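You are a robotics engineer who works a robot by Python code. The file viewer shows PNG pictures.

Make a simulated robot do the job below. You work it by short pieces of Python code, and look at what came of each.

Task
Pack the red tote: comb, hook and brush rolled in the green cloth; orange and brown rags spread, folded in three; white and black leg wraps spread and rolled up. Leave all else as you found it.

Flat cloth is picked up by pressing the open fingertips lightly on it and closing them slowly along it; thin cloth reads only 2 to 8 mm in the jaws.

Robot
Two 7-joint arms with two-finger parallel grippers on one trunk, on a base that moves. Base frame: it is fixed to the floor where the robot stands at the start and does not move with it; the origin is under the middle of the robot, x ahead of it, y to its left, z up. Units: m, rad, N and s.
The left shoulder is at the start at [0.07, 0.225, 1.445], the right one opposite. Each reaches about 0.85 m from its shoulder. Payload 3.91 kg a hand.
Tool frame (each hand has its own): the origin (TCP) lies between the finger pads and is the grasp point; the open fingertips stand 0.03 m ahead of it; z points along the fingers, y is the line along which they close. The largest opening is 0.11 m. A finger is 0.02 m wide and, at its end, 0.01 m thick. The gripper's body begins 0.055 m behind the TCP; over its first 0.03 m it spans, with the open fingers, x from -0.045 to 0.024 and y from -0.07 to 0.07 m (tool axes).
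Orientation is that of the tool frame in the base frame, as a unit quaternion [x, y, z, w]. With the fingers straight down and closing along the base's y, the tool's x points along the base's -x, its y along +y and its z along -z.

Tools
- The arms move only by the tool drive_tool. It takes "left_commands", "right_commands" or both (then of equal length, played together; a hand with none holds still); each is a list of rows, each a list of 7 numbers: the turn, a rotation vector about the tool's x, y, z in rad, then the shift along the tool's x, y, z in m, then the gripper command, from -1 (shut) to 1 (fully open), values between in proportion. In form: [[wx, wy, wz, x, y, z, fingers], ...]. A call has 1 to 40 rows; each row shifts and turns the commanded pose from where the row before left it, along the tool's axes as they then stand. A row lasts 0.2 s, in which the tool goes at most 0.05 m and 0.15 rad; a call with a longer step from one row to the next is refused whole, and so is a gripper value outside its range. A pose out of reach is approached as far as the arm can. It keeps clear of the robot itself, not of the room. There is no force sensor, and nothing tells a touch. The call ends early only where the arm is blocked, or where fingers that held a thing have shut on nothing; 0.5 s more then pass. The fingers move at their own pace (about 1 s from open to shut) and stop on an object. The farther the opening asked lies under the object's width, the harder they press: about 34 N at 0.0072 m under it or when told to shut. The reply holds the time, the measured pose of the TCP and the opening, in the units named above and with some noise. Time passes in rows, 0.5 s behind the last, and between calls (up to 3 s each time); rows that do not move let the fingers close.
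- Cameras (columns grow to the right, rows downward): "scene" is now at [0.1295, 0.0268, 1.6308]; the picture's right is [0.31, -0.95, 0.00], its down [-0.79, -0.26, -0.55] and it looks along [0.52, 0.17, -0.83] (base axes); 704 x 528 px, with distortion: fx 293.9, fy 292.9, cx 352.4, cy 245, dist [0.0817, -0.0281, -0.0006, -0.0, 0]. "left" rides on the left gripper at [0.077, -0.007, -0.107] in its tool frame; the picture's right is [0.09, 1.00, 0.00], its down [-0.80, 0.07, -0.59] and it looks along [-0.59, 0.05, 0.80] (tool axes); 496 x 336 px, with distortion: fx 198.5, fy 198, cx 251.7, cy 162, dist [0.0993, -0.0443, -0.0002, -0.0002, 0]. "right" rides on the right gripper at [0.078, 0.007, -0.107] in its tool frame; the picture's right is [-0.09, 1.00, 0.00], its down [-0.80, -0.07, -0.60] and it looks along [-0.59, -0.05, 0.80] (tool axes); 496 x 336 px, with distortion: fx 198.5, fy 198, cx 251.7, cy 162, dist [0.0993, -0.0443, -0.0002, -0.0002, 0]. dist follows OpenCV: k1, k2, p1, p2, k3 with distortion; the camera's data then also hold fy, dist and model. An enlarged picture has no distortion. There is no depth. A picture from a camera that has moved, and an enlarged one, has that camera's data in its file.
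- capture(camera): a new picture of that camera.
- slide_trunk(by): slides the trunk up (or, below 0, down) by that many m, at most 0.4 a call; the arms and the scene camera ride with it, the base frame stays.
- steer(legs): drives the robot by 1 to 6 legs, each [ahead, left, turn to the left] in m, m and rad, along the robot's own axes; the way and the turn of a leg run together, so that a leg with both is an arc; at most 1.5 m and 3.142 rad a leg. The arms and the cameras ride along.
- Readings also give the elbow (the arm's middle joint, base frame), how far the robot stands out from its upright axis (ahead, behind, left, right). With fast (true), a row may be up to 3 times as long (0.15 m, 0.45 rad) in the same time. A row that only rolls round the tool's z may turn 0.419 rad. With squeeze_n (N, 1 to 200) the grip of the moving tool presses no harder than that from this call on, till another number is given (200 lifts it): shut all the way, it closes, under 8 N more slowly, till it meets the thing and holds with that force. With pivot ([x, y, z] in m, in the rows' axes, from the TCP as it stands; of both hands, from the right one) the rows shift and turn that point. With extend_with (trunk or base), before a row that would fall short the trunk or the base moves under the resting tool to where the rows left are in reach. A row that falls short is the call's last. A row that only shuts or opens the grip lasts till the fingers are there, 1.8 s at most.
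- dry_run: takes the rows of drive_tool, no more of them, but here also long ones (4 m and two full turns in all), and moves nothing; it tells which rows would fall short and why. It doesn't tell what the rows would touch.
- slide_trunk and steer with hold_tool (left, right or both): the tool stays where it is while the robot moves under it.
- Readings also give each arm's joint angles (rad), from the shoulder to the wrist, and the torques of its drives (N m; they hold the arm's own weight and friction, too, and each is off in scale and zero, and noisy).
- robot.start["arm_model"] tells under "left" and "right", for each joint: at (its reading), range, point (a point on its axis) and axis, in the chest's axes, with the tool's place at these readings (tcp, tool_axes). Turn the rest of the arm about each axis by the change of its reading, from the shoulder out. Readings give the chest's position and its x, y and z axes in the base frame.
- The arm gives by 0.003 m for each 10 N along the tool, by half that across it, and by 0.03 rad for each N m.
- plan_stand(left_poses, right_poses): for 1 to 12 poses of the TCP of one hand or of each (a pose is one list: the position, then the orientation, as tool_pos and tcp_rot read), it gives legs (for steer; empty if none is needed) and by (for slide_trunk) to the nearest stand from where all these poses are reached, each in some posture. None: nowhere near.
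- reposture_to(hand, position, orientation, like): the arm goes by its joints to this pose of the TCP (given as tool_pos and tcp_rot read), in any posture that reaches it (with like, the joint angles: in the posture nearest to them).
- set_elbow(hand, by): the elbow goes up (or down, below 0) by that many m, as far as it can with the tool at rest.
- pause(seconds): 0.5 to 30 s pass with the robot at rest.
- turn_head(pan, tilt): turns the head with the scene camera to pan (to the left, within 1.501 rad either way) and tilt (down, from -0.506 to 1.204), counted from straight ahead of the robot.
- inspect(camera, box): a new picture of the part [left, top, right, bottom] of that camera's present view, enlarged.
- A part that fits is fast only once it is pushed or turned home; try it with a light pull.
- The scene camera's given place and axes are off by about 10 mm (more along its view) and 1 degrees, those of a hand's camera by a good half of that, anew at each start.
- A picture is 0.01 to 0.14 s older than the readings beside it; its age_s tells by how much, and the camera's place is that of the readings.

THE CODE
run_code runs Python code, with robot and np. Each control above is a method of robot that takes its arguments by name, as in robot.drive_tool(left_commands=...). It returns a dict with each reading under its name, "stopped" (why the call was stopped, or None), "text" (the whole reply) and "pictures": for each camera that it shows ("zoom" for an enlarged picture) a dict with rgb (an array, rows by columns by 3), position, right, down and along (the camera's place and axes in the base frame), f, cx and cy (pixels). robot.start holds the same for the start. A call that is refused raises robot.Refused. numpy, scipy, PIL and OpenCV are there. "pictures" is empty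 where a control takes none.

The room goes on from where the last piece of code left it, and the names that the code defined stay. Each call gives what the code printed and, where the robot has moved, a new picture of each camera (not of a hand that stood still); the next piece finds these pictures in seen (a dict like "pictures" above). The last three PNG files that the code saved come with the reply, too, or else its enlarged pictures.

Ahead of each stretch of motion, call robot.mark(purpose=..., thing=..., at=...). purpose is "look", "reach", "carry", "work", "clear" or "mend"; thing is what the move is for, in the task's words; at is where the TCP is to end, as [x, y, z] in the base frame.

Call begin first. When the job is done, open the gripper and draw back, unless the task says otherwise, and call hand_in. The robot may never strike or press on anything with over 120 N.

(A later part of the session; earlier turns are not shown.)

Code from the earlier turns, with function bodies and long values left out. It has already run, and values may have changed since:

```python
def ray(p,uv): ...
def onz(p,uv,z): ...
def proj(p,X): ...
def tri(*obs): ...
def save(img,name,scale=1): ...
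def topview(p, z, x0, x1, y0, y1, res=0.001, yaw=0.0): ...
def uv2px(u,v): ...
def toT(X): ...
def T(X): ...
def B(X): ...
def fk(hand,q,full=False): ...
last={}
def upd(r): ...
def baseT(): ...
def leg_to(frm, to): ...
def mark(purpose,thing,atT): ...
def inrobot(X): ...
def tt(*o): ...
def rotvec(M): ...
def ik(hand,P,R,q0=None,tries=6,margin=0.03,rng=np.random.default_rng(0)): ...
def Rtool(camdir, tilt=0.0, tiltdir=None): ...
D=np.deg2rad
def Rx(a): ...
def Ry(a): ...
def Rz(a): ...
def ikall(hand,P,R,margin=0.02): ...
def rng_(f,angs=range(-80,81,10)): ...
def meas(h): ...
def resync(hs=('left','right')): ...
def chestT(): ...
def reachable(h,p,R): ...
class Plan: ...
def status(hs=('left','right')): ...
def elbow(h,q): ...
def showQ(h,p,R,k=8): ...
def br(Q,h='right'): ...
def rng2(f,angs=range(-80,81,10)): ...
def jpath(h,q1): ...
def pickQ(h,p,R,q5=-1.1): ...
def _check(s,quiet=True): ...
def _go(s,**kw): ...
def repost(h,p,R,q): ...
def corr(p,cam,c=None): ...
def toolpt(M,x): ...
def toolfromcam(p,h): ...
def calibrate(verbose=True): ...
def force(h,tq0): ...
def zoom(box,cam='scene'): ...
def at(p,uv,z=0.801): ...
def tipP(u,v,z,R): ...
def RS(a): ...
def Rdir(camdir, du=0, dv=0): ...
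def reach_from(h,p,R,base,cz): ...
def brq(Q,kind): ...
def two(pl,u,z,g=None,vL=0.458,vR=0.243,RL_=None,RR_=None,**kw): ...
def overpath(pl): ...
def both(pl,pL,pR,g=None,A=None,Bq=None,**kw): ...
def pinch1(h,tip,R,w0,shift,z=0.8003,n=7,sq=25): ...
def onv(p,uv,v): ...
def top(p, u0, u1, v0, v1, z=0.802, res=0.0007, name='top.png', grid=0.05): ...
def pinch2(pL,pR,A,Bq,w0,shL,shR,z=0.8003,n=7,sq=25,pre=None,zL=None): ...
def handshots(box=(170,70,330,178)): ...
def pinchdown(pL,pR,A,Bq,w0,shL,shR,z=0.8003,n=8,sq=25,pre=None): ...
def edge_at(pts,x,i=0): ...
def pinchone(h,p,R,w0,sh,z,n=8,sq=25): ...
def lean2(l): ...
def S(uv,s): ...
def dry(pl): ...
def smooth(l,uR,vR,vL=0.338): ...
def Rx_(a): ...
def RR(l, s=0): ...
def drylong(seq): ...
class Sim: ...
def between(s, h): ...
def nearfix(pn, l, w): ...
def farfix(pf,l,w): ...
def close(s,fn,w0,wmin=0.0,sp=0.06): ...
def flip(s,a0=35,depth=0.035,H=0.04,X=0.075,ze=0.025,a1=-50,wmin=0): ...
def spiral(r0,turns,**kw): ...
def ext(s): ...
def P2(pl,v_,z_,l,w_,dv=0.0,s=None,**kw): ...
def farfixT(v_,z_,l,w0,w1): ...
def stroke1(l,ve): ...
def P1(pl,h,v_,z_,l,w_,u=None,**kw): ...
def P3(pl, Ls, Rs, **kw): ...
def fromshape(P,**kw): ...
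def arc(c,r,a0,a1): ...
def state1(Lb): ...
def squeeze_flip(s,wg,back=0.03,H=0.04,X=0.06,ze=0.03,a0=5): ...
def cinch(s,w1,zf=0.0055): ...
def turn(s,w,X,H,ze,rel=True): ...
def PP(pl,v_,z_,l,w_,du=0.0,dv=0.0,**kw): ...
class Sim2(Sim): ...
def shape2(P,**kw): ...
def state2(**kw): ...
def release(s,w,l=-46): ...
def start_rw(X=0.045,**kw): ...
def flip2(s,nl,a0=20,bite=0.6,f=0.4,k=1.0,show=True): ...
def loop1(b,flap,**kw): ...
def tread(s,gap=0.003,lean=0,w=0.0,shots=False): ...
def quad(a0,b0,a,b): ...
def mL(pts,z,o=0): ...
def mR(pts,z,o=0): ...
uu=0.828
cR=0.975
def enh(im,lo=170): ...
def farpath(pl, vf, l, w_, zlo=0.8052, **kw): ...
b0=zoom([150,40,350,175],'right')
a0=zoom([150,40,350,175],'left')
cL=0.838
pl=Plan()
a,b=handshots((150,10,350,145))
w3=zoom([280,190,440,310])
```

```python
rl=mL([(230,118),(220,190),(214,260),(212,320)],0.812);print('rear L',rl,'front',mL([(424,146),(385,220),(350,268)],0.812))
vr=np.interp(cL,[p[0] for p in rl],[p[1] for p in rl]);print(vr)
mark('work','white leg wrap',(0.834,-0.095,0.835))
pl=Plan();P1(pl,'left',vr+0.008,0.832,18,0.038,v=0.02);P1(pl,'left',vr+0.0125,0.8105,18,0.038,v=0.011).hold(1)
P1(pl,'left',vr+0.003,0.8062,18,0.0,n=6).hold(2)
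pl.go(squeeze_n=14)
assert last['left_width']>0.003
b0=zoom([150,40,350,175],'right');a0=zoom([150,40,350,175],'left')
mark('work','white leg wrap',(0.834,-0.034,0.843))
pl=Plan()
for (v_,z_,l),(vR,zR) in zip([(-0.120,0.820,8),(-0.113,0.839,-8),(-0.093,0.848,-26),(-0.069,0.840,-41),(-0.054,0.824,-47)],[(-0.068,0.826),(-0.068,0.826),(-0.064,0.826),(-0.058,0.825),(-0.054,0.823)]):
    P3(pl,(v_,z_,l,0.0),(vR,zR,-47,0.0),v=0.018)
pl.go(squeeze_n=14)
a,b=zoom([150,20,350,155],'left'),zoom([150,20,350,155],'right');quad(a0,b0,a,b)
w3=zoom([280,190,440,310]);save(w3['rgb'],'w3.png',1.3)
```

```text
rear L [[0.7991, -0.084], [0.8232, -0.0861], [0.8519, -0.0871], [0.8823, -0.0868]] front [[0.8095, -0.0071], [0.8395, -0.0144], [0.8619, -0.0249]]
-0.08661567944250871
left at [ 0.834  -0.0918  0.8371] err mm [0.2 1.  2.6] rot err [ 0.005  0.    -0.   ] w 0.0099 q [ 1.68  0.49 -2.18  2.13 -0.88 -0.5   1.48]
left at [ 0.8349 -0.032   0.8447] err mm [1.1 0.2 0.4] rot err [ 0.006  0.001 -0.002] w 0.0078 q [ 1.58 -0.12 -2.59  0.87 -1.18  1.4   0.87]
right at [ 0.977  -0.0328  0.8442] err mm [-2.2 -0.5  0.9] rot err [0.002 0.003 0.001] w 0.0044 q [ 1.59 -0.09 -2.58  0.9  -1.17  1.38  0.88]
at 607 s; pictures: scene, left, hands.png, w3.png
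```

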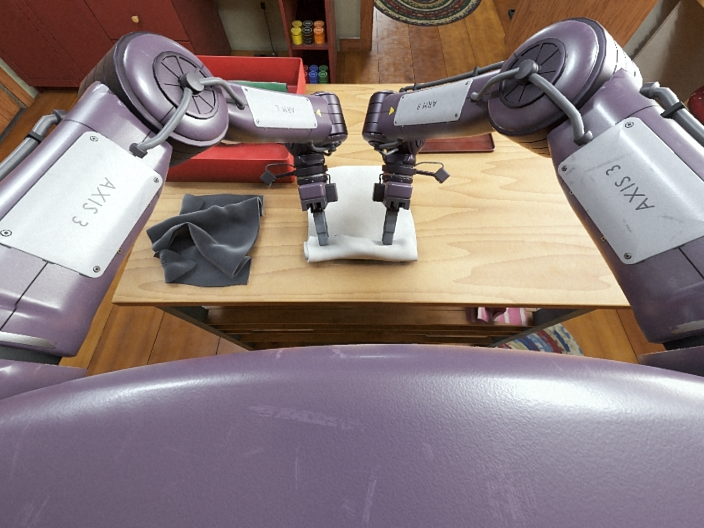

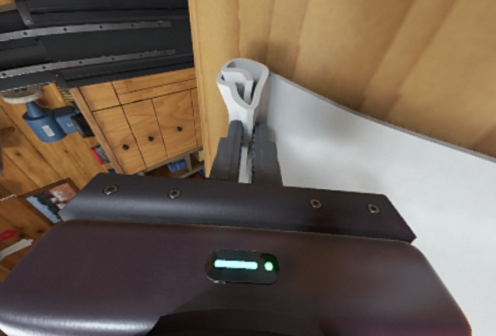

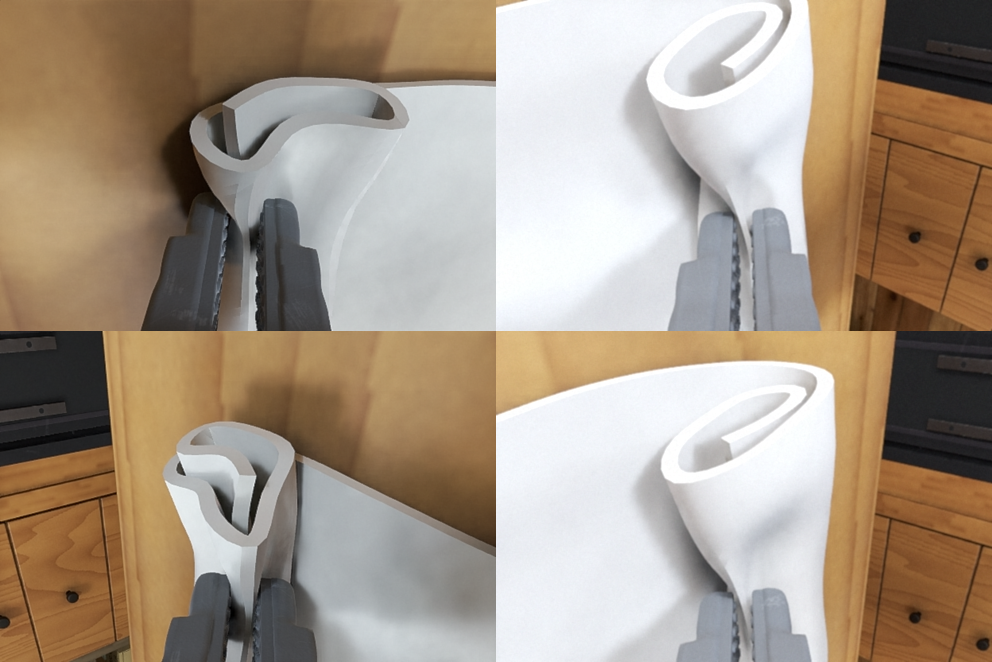

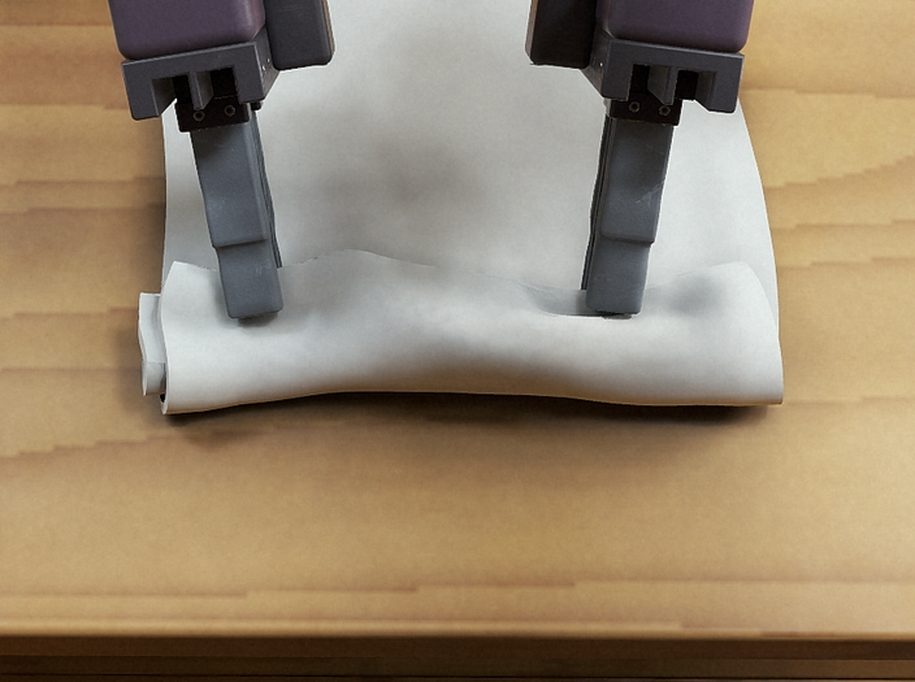

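```python
mark('work','white leg wrap',(0.906,-0.092,0.895))
pl=Plan();P2(pl,-0.048,0.8195,-45,0.0,dv=0.001,n=1).hold(1)
v2,z2=farfixT(-0.048,0.8195,-45,0.006,0.02);P2(pl,v2+0.003,z2-0.001,-45,0.02,dv=0.001,n=2).hold(2)
P2(pl,-0.026,0.826,-38,0.022,v=0.012);P2(pl,-0.008,0.85,-28,0.028,v=0.018);P2(pl,-0.046,0.876,-5,0.038,v=0.03);P2(pl,-0.082,0.866,18,0.042,v=0.03)
pl.go(squeeze_n=14)
a,b=handshots((150,10,350,145))
w3=zoom([280,190,440,310]);save(w3['rgb'],'w3.png',1.3)
```

```text
left at [ 0.8341 -0.091   0.8944] err mm [0.3 0.1 0.1] rot err [0.003 0.    0.002] w 0.0416 q [ 1.81  0.53 -2.08  2.23 -1.   -0.37  1.58]
right at [ 0.9768 -0.0918  0.8954] err mm [-2.3 -0.6  1.1] rot err [ 0.002  0.    -0.004] w 0.0416 q [ 1.83  0.56 -2.11  2.25 -0.99 -0.37  1.57]
at 611 s; pictures: scene, right, left, hands.png, w3.png
```

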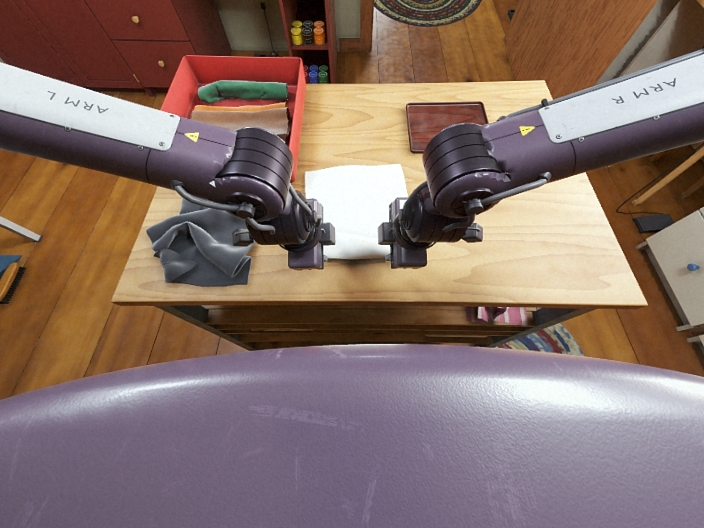

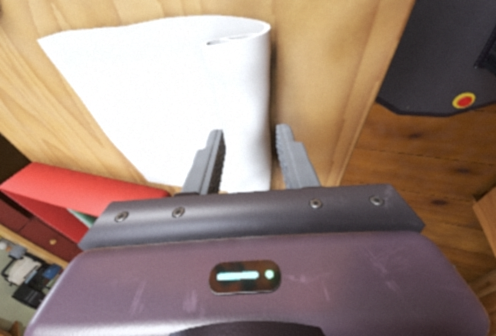

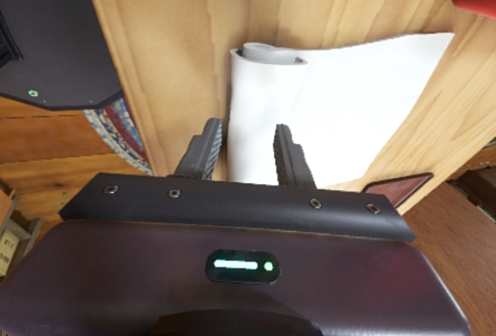

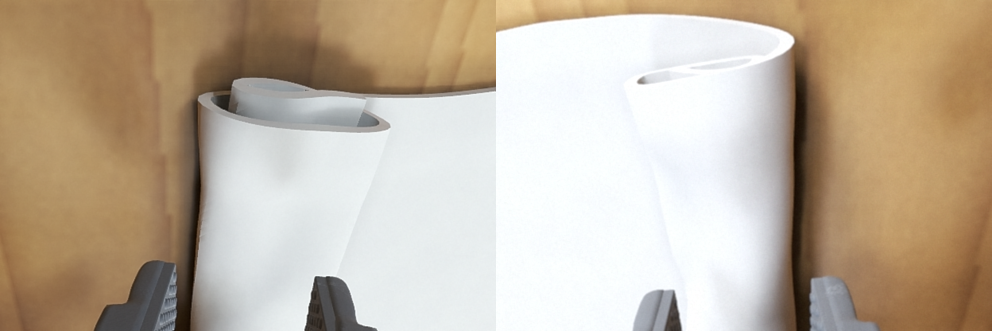

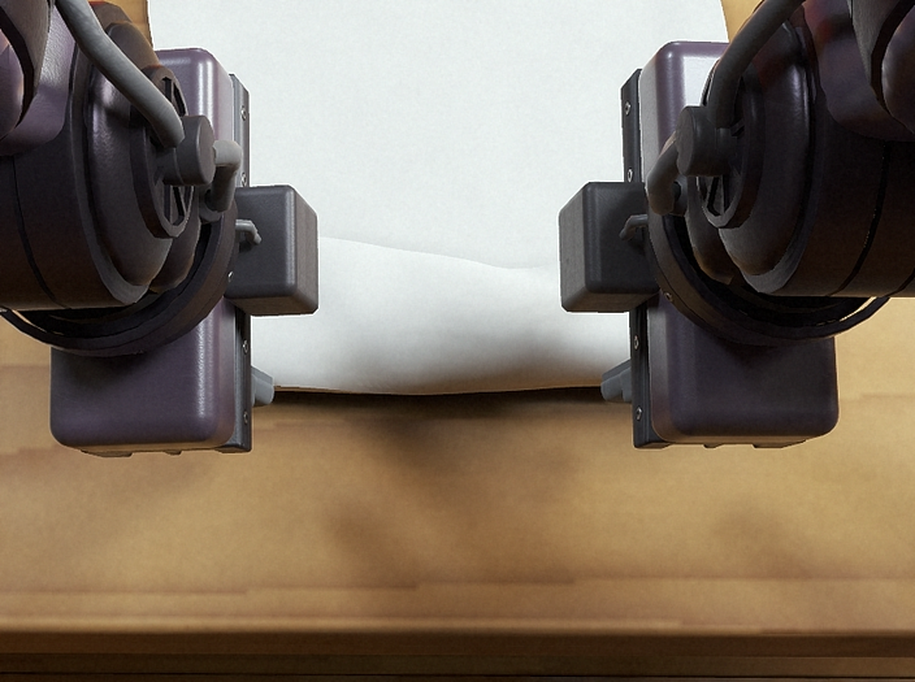

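```python
print('rear L',mL([(198,98),(200,170),(196,250),(194,320)],0.813));print('front L',mL([(391,127),(366,200),(338,272)],0.814))
print('rear R',mR([(794,40),(794,130),(792,220),(793,320)],0.813));print('front R',mR([(626,84),(650,180),(680,270)],0.814))
fa=corr(seen['left'],'left');fb=corr(seen['right'],'right');fs=corr(seen['scene'],'scene')
print('tail',at(fa,(454,34),0.805),at(fb,(38,41),0.805))
print('side L',[at(fa,uv,0.805)[:2] for uv in[(310,49),(360,43),(410,33)]]);print('side R',[at(fb,uv,0.805)[:2] for uv in[(250,19),(200,15),(150,20),(90,29)]])
print('roll ends',at(a,(240,80),0.815),at(a,(300,125),0.82),at(b,(700-496,72),0.82))
```

```text
rear L [[0.7963, -0.0844], [0.8201, -0.0832], [0.8528, -0.0842], [0.8891, -0.0846]]
front L [[0.8058, -0.0102], [0.8348, -0.0126], [0.8698, -0.0172]]
rear R [[1.0361, -0.0875], [1.0102, -0.0869], [0.9771, -0.0854], [0.9279, -0.0846]]
front R [[1.0247, -0.0275], [0.9906, -0.0284], [0.9494, -0.0333]]
tail [0.7834 0.1671 0.805 ] [1.025  0.1873 0.805 ]
side L [array([ 0.797 , -0.0064]), array([0.7925, 0.0471]), array([0.7838, 0.1031])]
side R [array([ 1.0398, -0.0693]), array([ 1.0435, -0.0268]), array([1.041 , 0.0236]), array([1.0349, 0.0986])]
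roll ends [ 0.7903 -0.0712  0.815 ] [ 0.8026 -0.0501  0.82  ] [ 1.0297 -0.0585  0.82  ]
at 611 s; pictures: none, as the robot has not moved
```

```python
def grip_rear(vL,vR,zend=0.8072,w0=0.041,lean=18,sq=14):
    vr=(vL+vR)/2;dv=(vR-vL)/2;zc=0.8019+0.01*np.sin(D(lean))+w0/2*np.sin(D(lean));vc=vr-0.005+w0/2*np.cos(D(lean))
    pl=Plan();P2(pl,vc-0.005,zc+0.024,lean,w0,dv=dv,v=0.022);P2(pl,vc,zc,lean,w0,dv=dv,v=0.012).hold(1)
    P2(pl,vr+0.005,zend,lean,0.0,dv=dv,n=6).hold(2);pl.go(squeeze_n=sq)
    assert min(last['left_width'],last['right_width'])>0.003
def turn_over(X,ve=-0.053,H=0.848,ze=0.826,du=0.0,dv0=0.0,dv1=0.0,sq=14):
    vp=ve-X;pl=Plan()
    for f,v_,z_,l in[(0,vp,0.822,8),(0.2,vp+0.12*X,H-0.009,-8),(0.5,vp+0.43*X,H,-26),(0.8,vp+0.78*X,H-0.007,-40),(1,ve,ze,-46)]:
        PP(pl,v_,z_,l,0.0,du=du*f,dv=dv0+(dv1-dv0)*f,v=0.02)
    pl.go(squeeze_n=sq)
mark('work','white leg wrap',(0.906,-0.089,0.836))
grip_rear(-0.084,-0.0855)
a0,b0=zoom([150,40,350,175],'left'),zoom([150,40,350,175],'right')
mark('work','white leg wrap',(0.902,-0.031,0.847))
turn_over(0.078,du=-0.005,dv0=-0.002,dv1=0.002);cL-=0.005;cR-=0.005
a,b=zoom([150,20,350,155],'left'),zoom([150,20,350,155],'right');quad(a0,b0,a,b)
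w3=zoom([280,190,440,310]);save(w3['rgb'],'w3.png',1.3)
```

```text
left at [ 0.8355 -0.0876  0.8378] err mm [1.7 0.6 2.3] rot err [ 0.002 -0.006  0.002] w 0.0182 q [ 1.66  0.51 -2.16  2.12 -0.88 -0.49  1.45]
right at [ 0.9762 -0.0898  0.8384] err mm [-2.9 -0.1  2.9] rot err [0.001 0.005 0.005] w 0.0182 q [ 1.7   0.52 -2.2   2.14 -0.85 -0.48  1.44]
left at [ 0.8297 -0.0332  0.8466] err mm [ 0.8  0.5 -0. ] rot err [ 0.005 -0.001 -0.001] w 0.0075 q [ 1.58 -0.08 -2.53  0.9  -1.23  1.33  0.84]
right at [ 0.9707 -0.0297  0.8472] err mm [-3.5 -0.1  0.6] rot err [0.005 0.003 0.003] w 0.0112 q [ 1.59 -0.09 -2.55  0.89 -1.2   1.35  0.87]
at 617 s; pictures: scene, right, left, hands.png, w3.png
```

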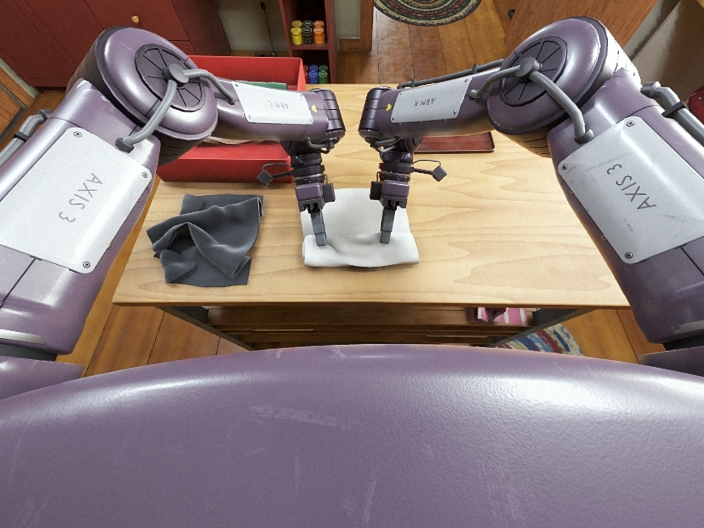

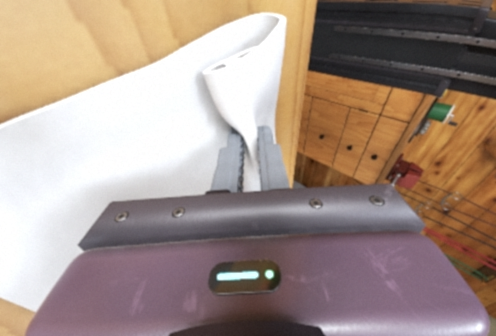

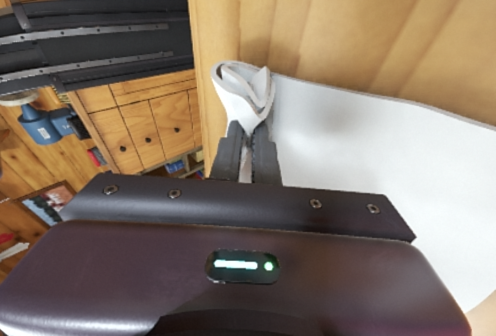

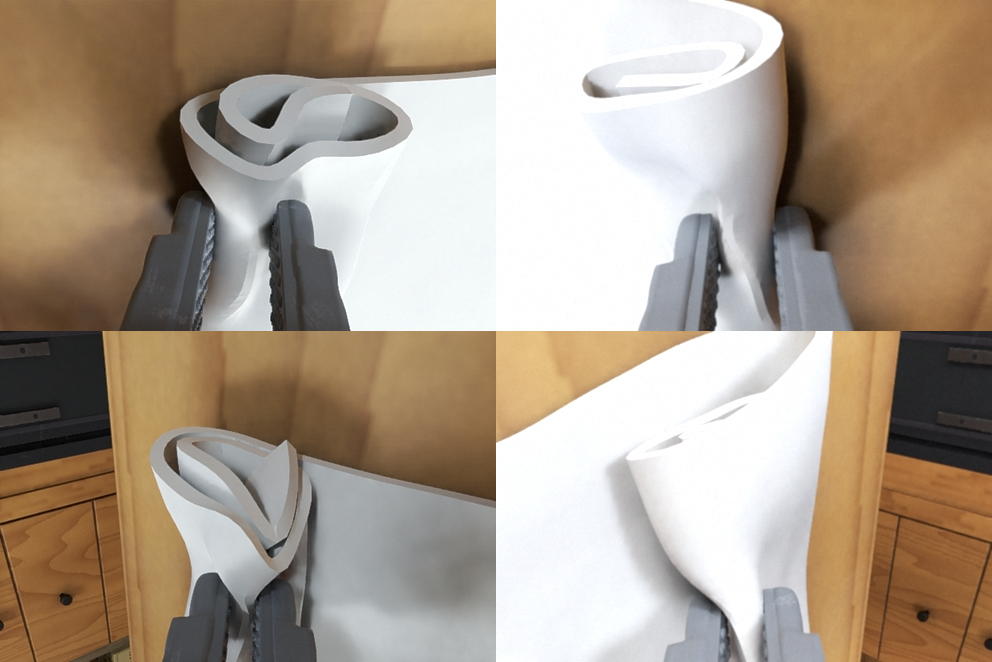

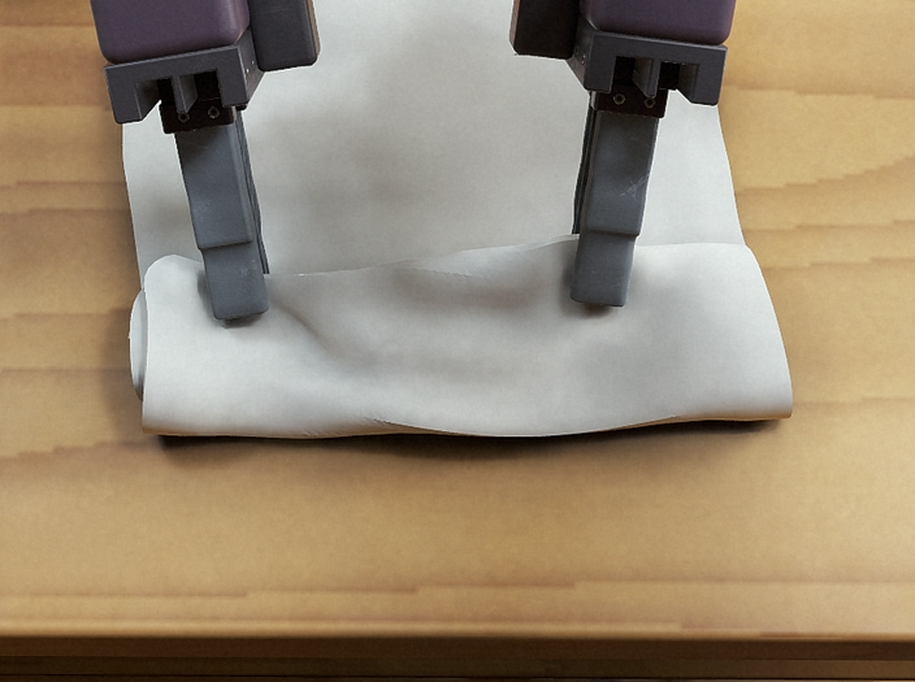

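```python
mark('work','white leg wrap',(0.90,-0.1,0.897))
pl=Plan();P3(pl,(-0.054,0.826,-46,0.0),(-0.070,0.830,-47,0.0),v=0.01);P3(pl,(-0.05,0.8205,-45,0.0),(-0.068,0.822,-46,0.0),n=1).hold(1)
v2,z2=farfixT(-0.059,0.8215,-45,0.009,0.023);P2(pl,v2+0.003,z2-0.001,-45,0.023,dv=-0.009,n=2).hold(2)
P2(pl,-0.032,0.828,-38,0.025,dv=-0.005,v=0.012);P2(pl,-0.012,0.852,-28,0.03,v=0.018);P2(pl,-0.05,0.88,-5,0.04,v=0.03);P2(pl,-0.092,0.87,18,0.044,v=0.03)
pl.go(squeeze_n=14)
a,b=handshots((150,0,350,135))
w3=zoom([280,190,440,310]);save(w3['rgb'],'w3.png',1.3)
```

```text
left at [ 0.8292 -0.1009  0.8987] err mm [0.3 0.3 0.4] rot err [-0.002 -0.003  0.   ] w 0.0437 q [ 1.82  0.56 -2.08  2.27 -1.02 -0.38  1.59]
right at [ 0.9713 -0.102   0.8997] err mm [-2.9 -0.8  1.4] rot err [-0.004  0.002  0.   ] w 0.0442 q [ 1.83  0.54 -2.08  2.27 -1.02 -0.37  1.61]
at 622 s; pictures: scene, right, left, hands.png, w3.png
```

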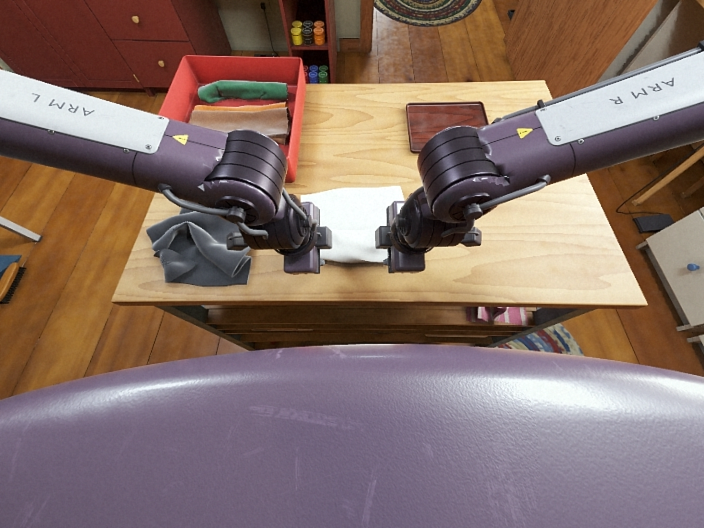

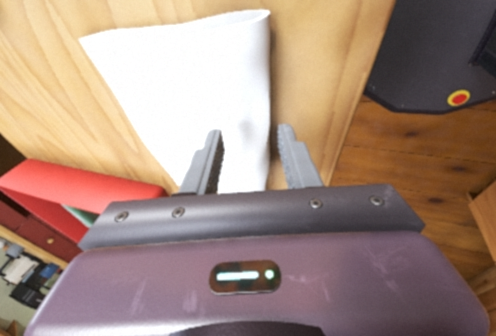

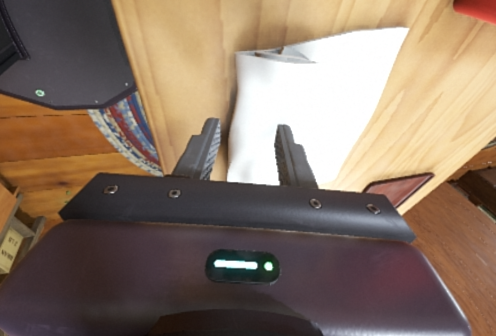

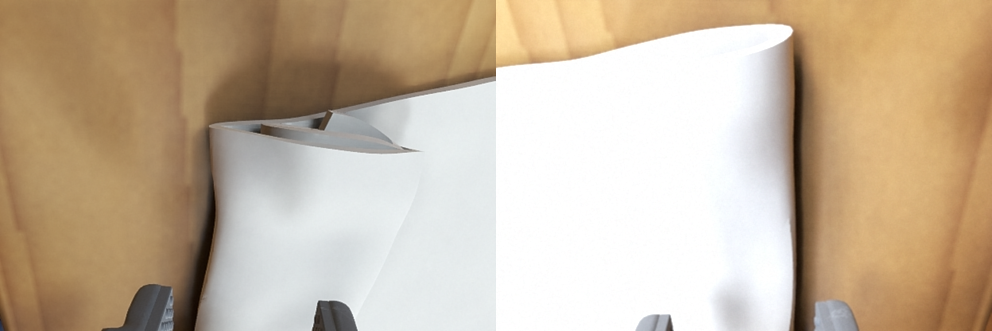

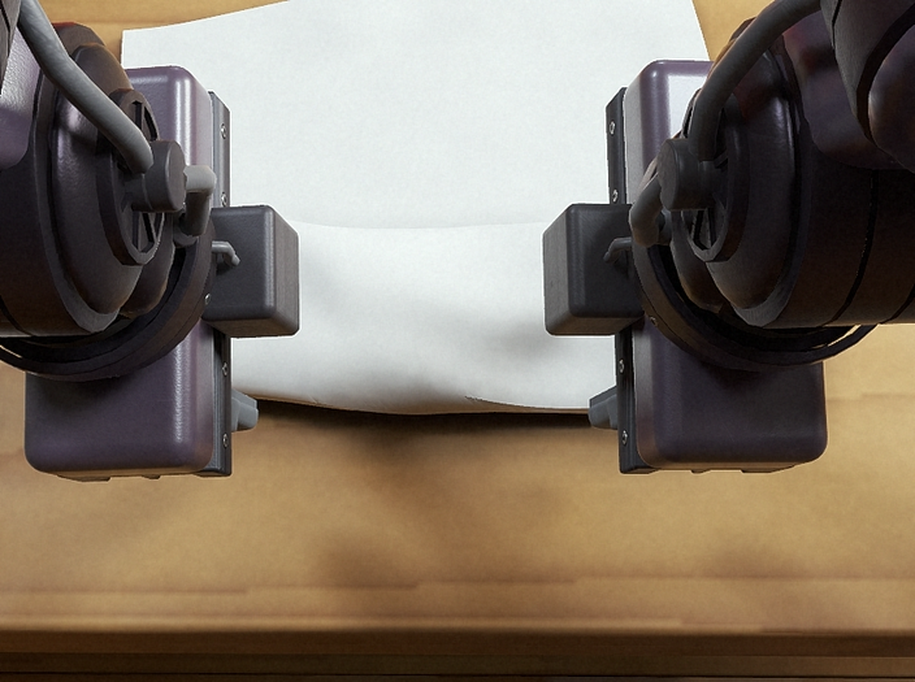

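```python
print('rear L',mL([(209,128),(215,200),(205,270),(200,325)],0.812));print('front L',mL([(421,152),(395,240),(365,305)],0.812),'inner rear',mL([(261,127)],0.812))
print('rear R',mR([(792,32),(794,130),(792,220),(792,320)],0.812))
print([at(w3,S(uv,1.3),0.814)[:2] for uv in[(310,224),(420,228),(535,223)]])
fa=corr(seen['left'],'left');fb=corr(seen['right'],'right');fs=corr(seen['scene'],'scene')
print('tail',at(fa,(409,28),0.805),at(fb,(79,39),0.805),at(fs,(345,188),0.805))
b2=zoom([170,0,290,81],'right');a2=zoom([215,20,335,101],'left');save(np.concatenate([a2['rgb'],enh(b2['rgb'],200)],1),'b.png',1.4)
```

```text
rear L [[0.7952, -0.0896], [0.8203, -0.0864], [0.8501, -0.0894], [0.8784, -0.0909]]
front L [[0.8039, -0.0026], [0.842, -0.0017], [0.8767, -0.0071]] inner rear [[0.7948, -0.071]]
rear R [[1.0375, -0.096], [1.0103, -0.0961], [0.9784, -0.0947], [0.9314, -0.0937]]
[array([ 0.8574, -0.0128]), array([ 0.9012, -0.0153]), array([ 0.9471, -0.0137])]
tail [0.7757 0.0923 0.805 ] [1.0189 0.116  0.805 ] [0.8822 0.1121 0.805 ]
at 622 s; pictures: b.png
```

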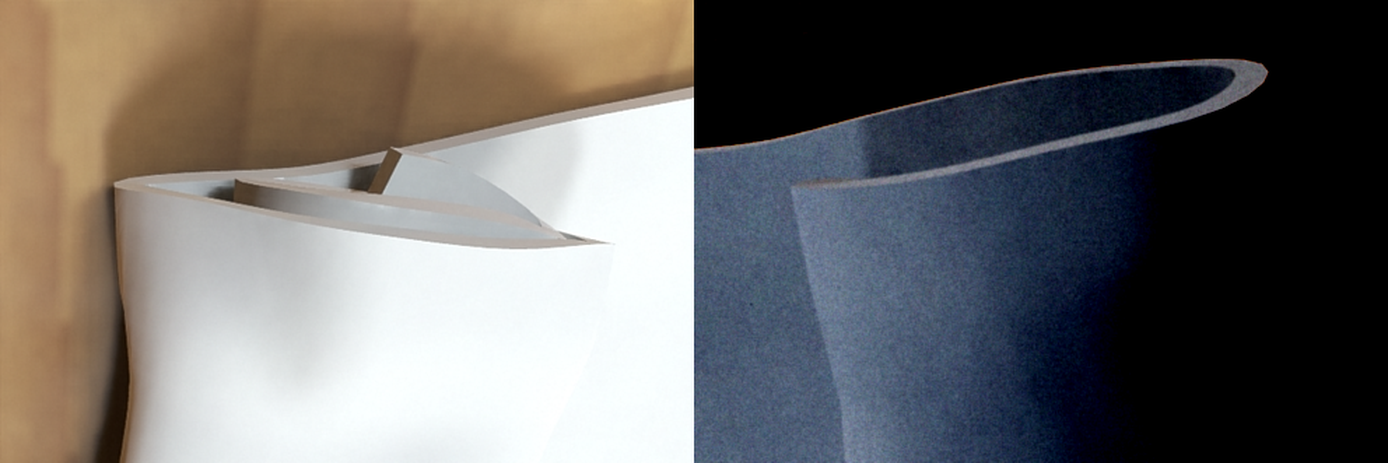

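```python
def gather(vrL,vrR,w0,w1,lean=-1,z=0.8075,sq=14):
    dv=(vrR-vrL)/2;vn=(vrL+vrR)/2-0.005;pl=Plan()
    P2(pl,vn+w0/2,0.852,lean,w0,dv=dv,v=0.03);P2(pl,vn+w0/2,z,lean,w0,dv=dv,v=0.016).hold(1)
    n=int(np.ceil((w0-w1)/0.008));ws=np.linspace(w0,w1,n+1)
    for k in range(1,n+3):
        wl=ws[max(0,min(n,k-2))]-0.002*(k<3)*k      # the jaws follow about two rows late
        P2(pl,vn+wl/2+0.002*min(k,n)/n,z,lean,ws[min(k,n)],dv=dv,n=1)
    pl.hold(1).go(squeeze_n=sq)
mark('work','white leg wrap',(0.90,-0.078,0.838))
gather(-0.088,-0.095,0.102,0.036)
a,b=handshots((150,30,350,165))
w3=zoom([280,190,440,310]);save(w3['rgb'],'w3.png',1.3)
```

```text
left at [ 0.829  -0.0717  0.8375] err mm [0.2 0.7 0.3] rot err [-0.     0.001 -0.003] w 0.0354 q [ 1.67  0.5  -2.1   1.89 -0.96 -0.    1.35]
right at [ 0.9715 -0.0797  0.838 ] err mm [-2.7 -0.3  0.8] rot err [0.003 0.002 0.001] w 0.0359 q [ 1.68  0.5  -2.11  1.92 -0.95 -0.02  1.38]
at 628 s; pictures: scene, right, left, hands.png, w3.png
```

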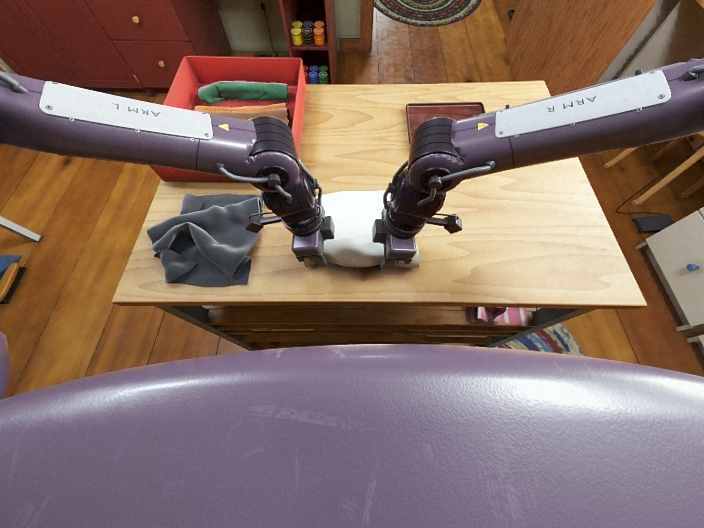

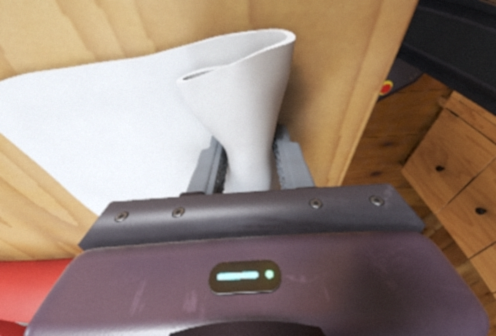

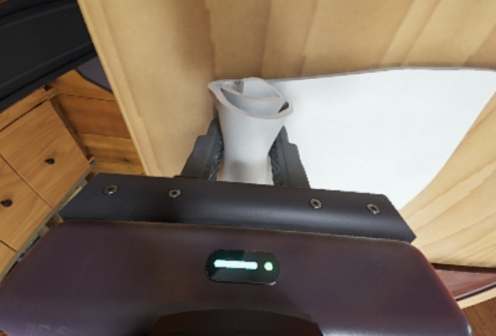

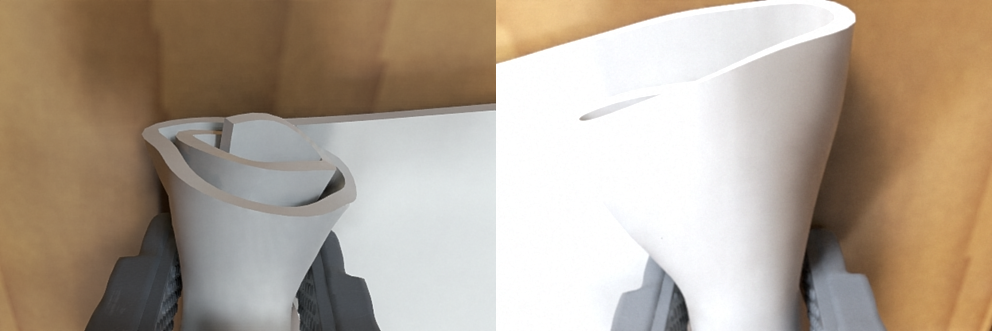

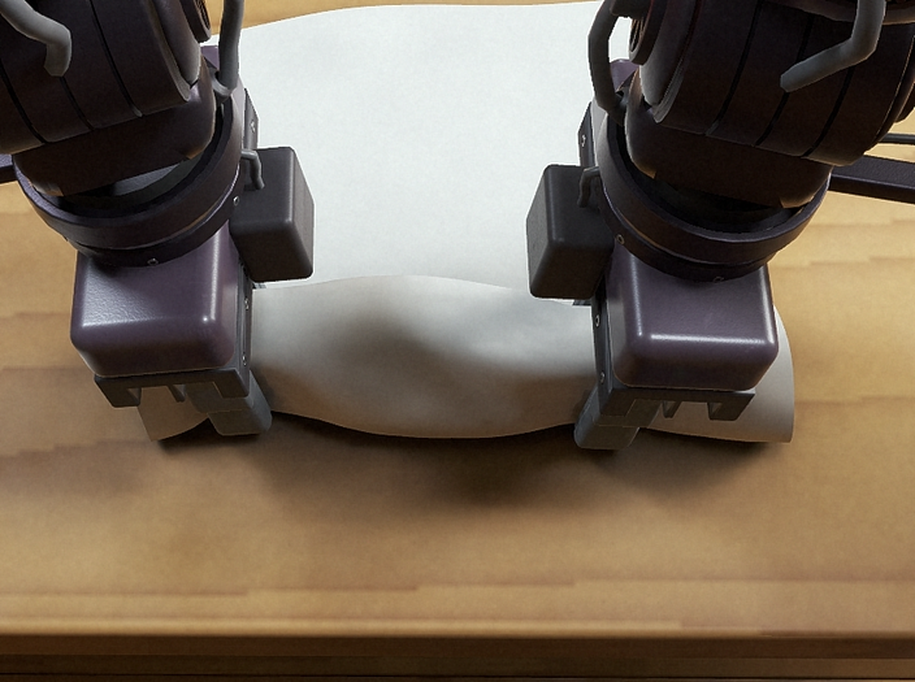

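```python
mark('work','white leg wrap',(0.90,-0.047,0.843))
pl=Plan();P2(pl,-0.079,0.8075,-1,0.012,dv=-0.003,n=3).hold(2)
for l in(-13,-26,-38,-49):
    w_=0.022;zf=0.8052+0.0014+0.01*np.sin(D(-l));P2(pl,-0.064+0.004*l/-49-w_/2*np.cos(D(l)),zf-w_/2*np.sin(D(l)),l,0.012,dv=-0.003*(1+l/49),w=0.12)
pl.go(squeeze_n=9)
a,b=handshots((150,10,350,145))
w3=zoom([280,190,440,310]);save(w3['rgb'],'w3.png',1.3)
```

```text
left at [ 0.8297 -0.0446  0.8422] err mm [0.8 0.2 0.3] rot err [ 0.009  0.    -0.   ] w 0.0203 q [ 1.58 -0.09 -2.57  0.92 -1.18  1.38  0.88]
right at [ 0.9709 -0.0447  0.8425] err mm [-3.2  0.1  0.6] rot err [ 0.004  0.001 -0.   ] w 0.0153 q [ 1.58 -0.1  -2.57  0.92 -1.18  1.39  0.89]
at 632 s; pictures: scene, right, left, hands.png, w3.png
```

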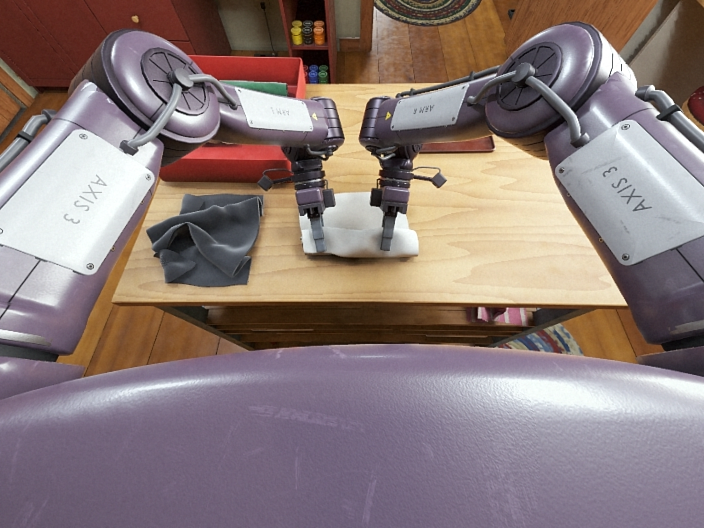

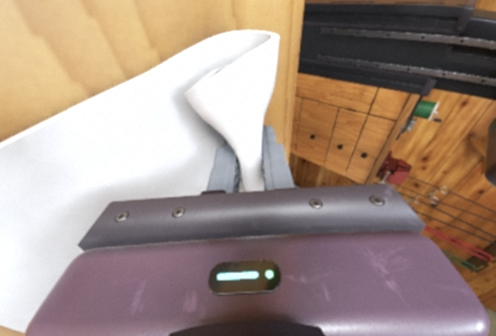

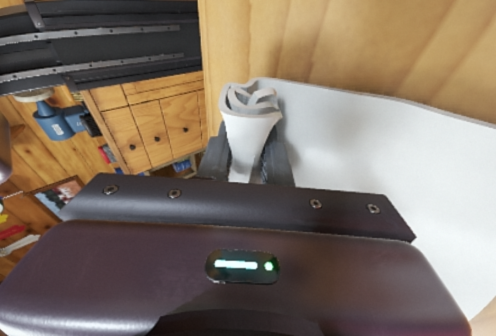

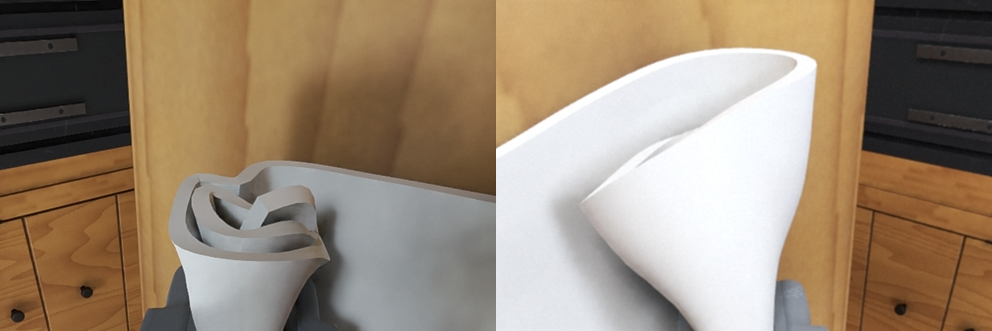

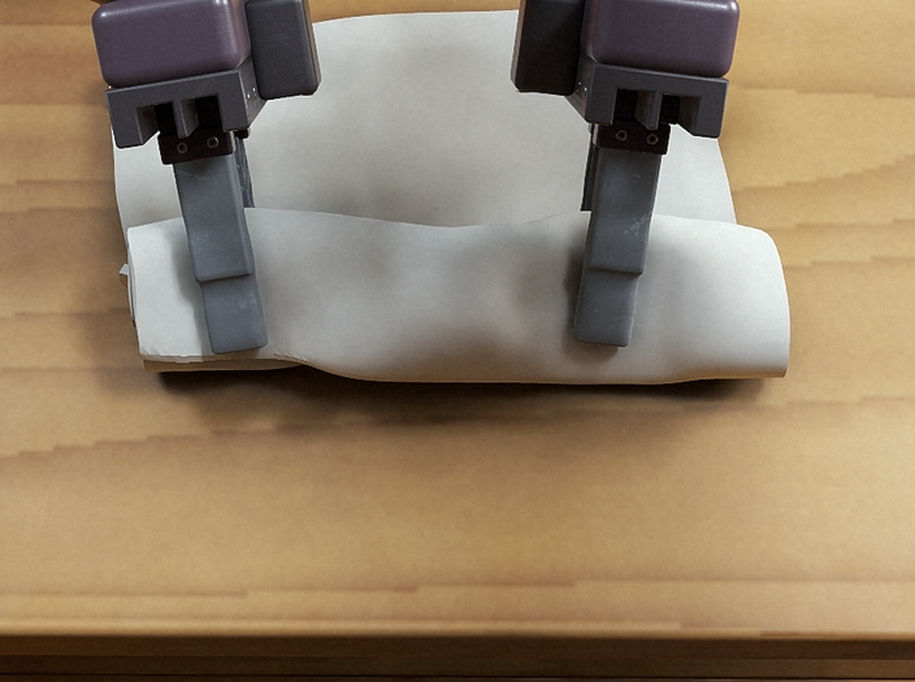

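```python
mark('work','white leg wrap',(0.912,-0.085,0.90))
pl=Plan();P2(pl,-0.064,0.826,-48,0.034,n=2).hold(2)
P2(pl,-0.036,0.831,-42,0.036,v=0.013);P2(pl,-0.006,0.842,-32,0.04,v=0.015);P2(pl,0.006,0.868,-22,0.044,v=0.02)
cL,cR=0.840,0.986
P2(pl,-0.036,0.886,-2,0.044,v=0.03);P2(pl,-0.076,0.872,18,0.044,v=0.03)
pl.go(squeeze_n=14)
a,b=handshots((150,0,350,135))
w3=zoom([280,190,440,310]);save(w3['rgb'],'w3.png',1.3)
```

```text
left at [ 0.8369 -0.0848  0.9003] err mm [1.  0.3 0. ] rot err [-0.003 -0.001  0.001] w 0.0445 q [ 1.84  0.52 -2.09  2.21 -0.99 -0.34  1.58]
right at [ 0.9872 -0.0853  0.9013] err mm [-3.  -0.1  1. ] rot err [-0.     0.002 -0.004] w 0.0424 q [ 1.86  0.6  -2.12  2.25 -0.98 -0.35  1.52]
at 636 s; pictures: scene, right, left, hands.png, w3.png
```

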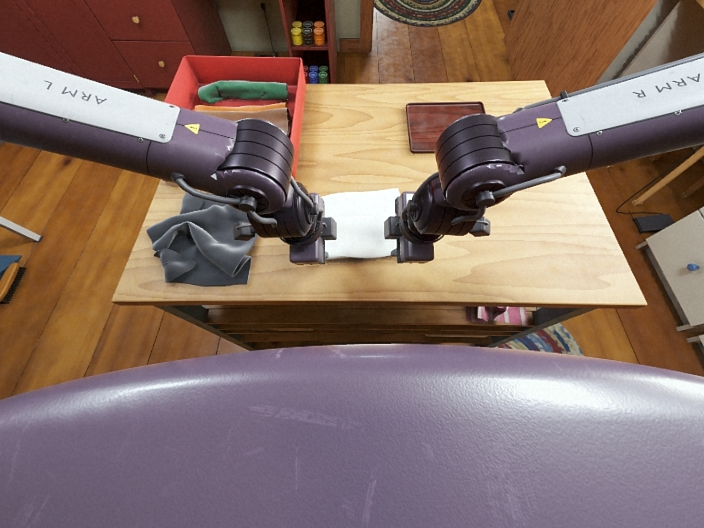

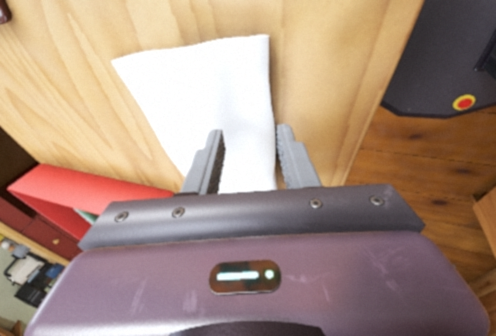

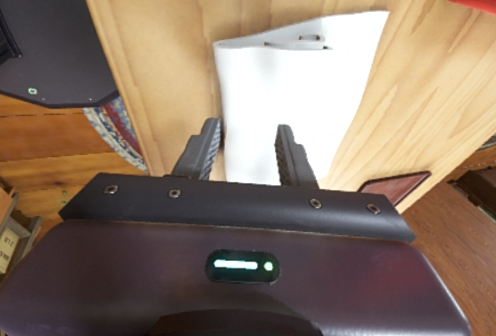

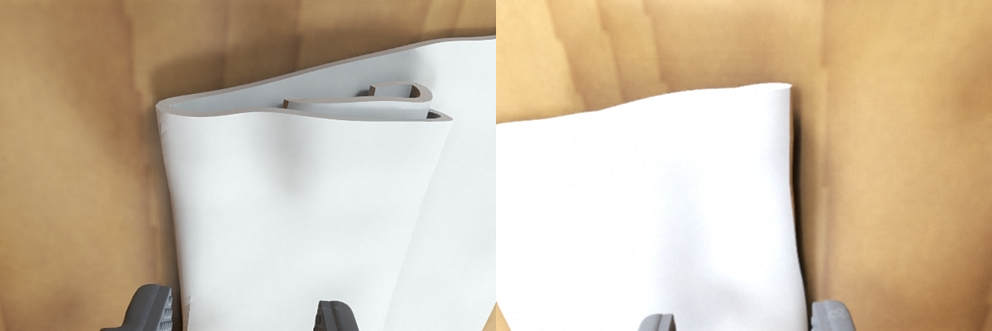

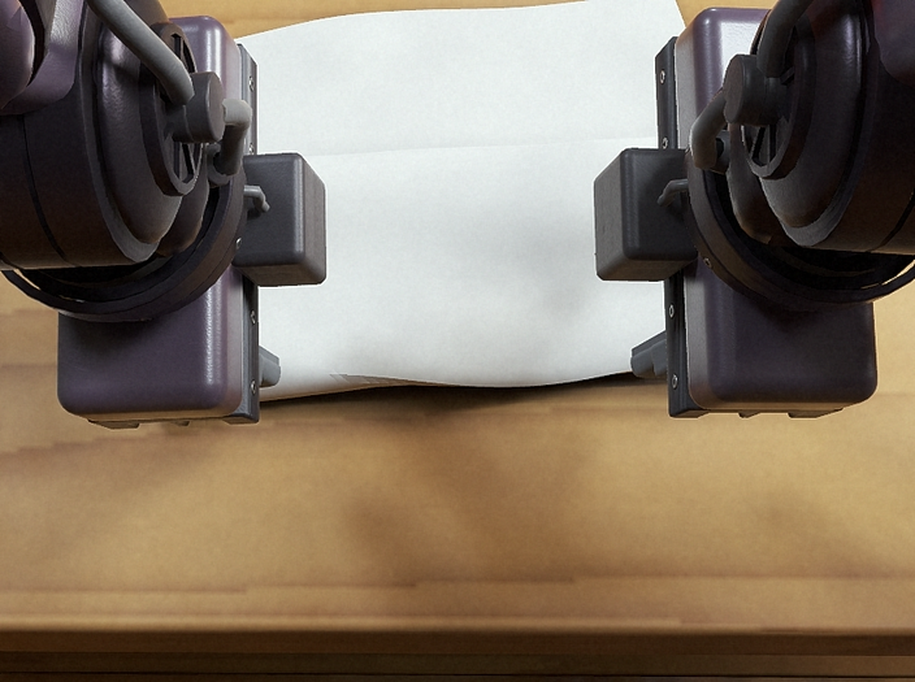

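```python
print('rear L',mL([(156,106),(168,190),(180,300)],0.81));print('front L',mL([(453,121),(420,220),(385,310)],0.814),'inner rear',mL([(283,104)],0.814),'inner front',mL([(432,95)],0.814))
print('rear R',mR([(791,87),(790,180),(802,290)],0.81))
print([at(w3,S(uv,1.3),0.814)[:2] for uv in[(300,156),(450,149),(650,138)]])
fa=corr(seen['left'],'left');fb=corr(seen['right'],'right');fs=corr(seen['scene'],'scene')
print('tail',at(fa,(389,11),0.805),at(fb,(111,62),0.805))
b2=zoom([150,15,290,110],'right');a2=zoom([200,5,350,106],'left');save(np.concatenate([a2['rgb'][:330],enh(b2['rgb'],170)[:330]],1),'b.png',1.4)
```

```text
rear L [[0.7971, -0.0909], [0.825, -0.0876], [0.8737, -0.0835]]
front L [[0.7998, 0.0228], [0.8401, 0.0233], [0.8881, 0.0209]] inner rear [[0.7948, -0.0481]] inner front [[0.7911, 0.0099]]
rear R [[1.0383, -0.0776], [1.0082, -0.0764], [0.9613, -0.0804]]
[array([0.8529, 0.0195]), array([0.9141, 0.022 ]), array([0.9962, 0.026 ])]
tail [0.7707 0.0747 0.805 ] [1.0125 0.1087 0.805 ]
at 636 s; pictures: b.png
```

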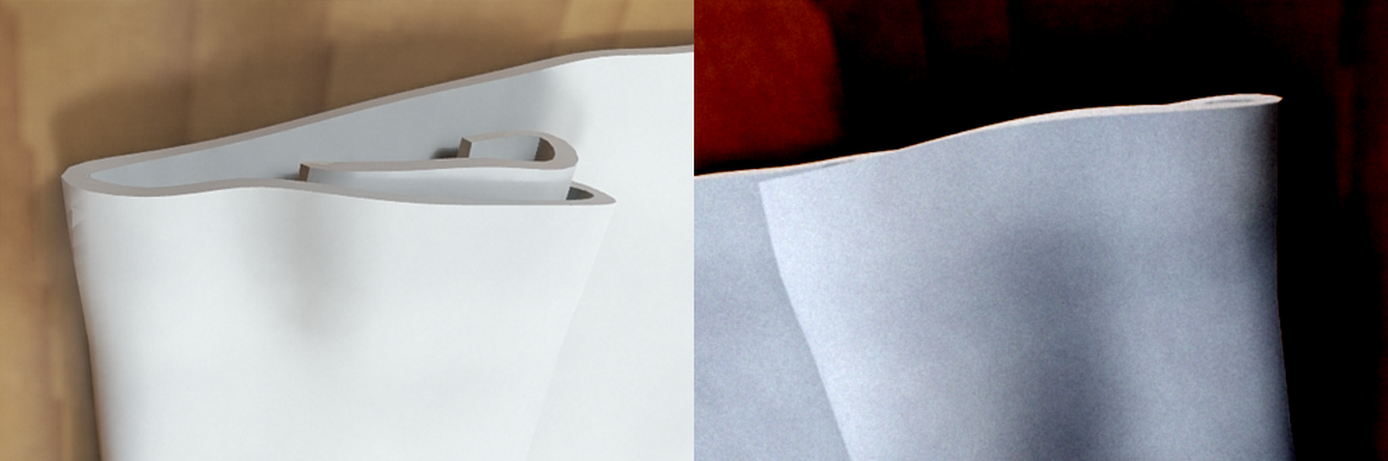

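```python
mark('mend','white leg wrap',(0.912,-0.033,0.84))
pl=Plan();w0=0.086;w1=0.034;vn=-0.053;dv=0.002
P2(pl,vn+w0/2,0.856,-2,w0,dv=dv,v=0.03);P2(pl,vn+w0/2,0.8103,-2,w0,dv=dv,v=0.016).hold(1)
n=7;ws=np.linspace(w0,w1,n+1)
for k in range(1,n+3):
    wl=ws[max(0,min(n,k-2))]-0.002*(k<3)*k
    P2(pl,vn+wl/2+0.002*min(k,n)/n,0.8103,-2,ws[min(k,n)],dv=dv,n=1)
pl.hold(1).go(squeeze_n=10)
a0,b0=zoom([150,30,350,165],'left'),zoom([150,30,350,165],'right')
pl=Plan();P2(pl,-0.042,0.828,-6,0.03,dv=dv,v=0.01);pl.go(squeeze_n=10)
a,b=zoom([150,30,350,165],'left'),zoom([150,30,350,165],'right');quad(a0,b0,a,b)
w3=zoom([280,190,440,310]);save(w3['rgb'],'w3.png',1.3)
```

```text
left at [ 0.8368 -0.0338  0.8408] err mm [1.  1.2 0.8] rot err [-0.005 -0.001  0.002] w 0.0419 q [ 1.69  0.43 -2.11  1.74 -0.95  0.12  1.3 ]
right at [ 0.9872 -0.0315  0.8414] err mm [-3.  -0.6  1.4] rot err [ 0.003 -0.     0.005] w 0.0408 q [ 1.71  0.48 -2.14  1.76 -0.93  0.12  1.27]
left at [ 0.8363 -0.0407  0.8585] err mm [0.5 0.2 1. ] rot err [ 0.001 -0.003  0.002] w 0.0304 q [ 1.72  0.43 -2.1   1.74 -0.98  0.21  1.31]
right at [ 0.9865 -0.0374  0.8591] err mm [-3.7 -0.5  1.6] rot err [0.002 0.003 0.004] w 0.0294 q [ 1.74  0.48 -2.12  1.76 -0.98  0.21  1.27]
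at 642 s; pictures: scene, right, left, hands.png, w3.png
```

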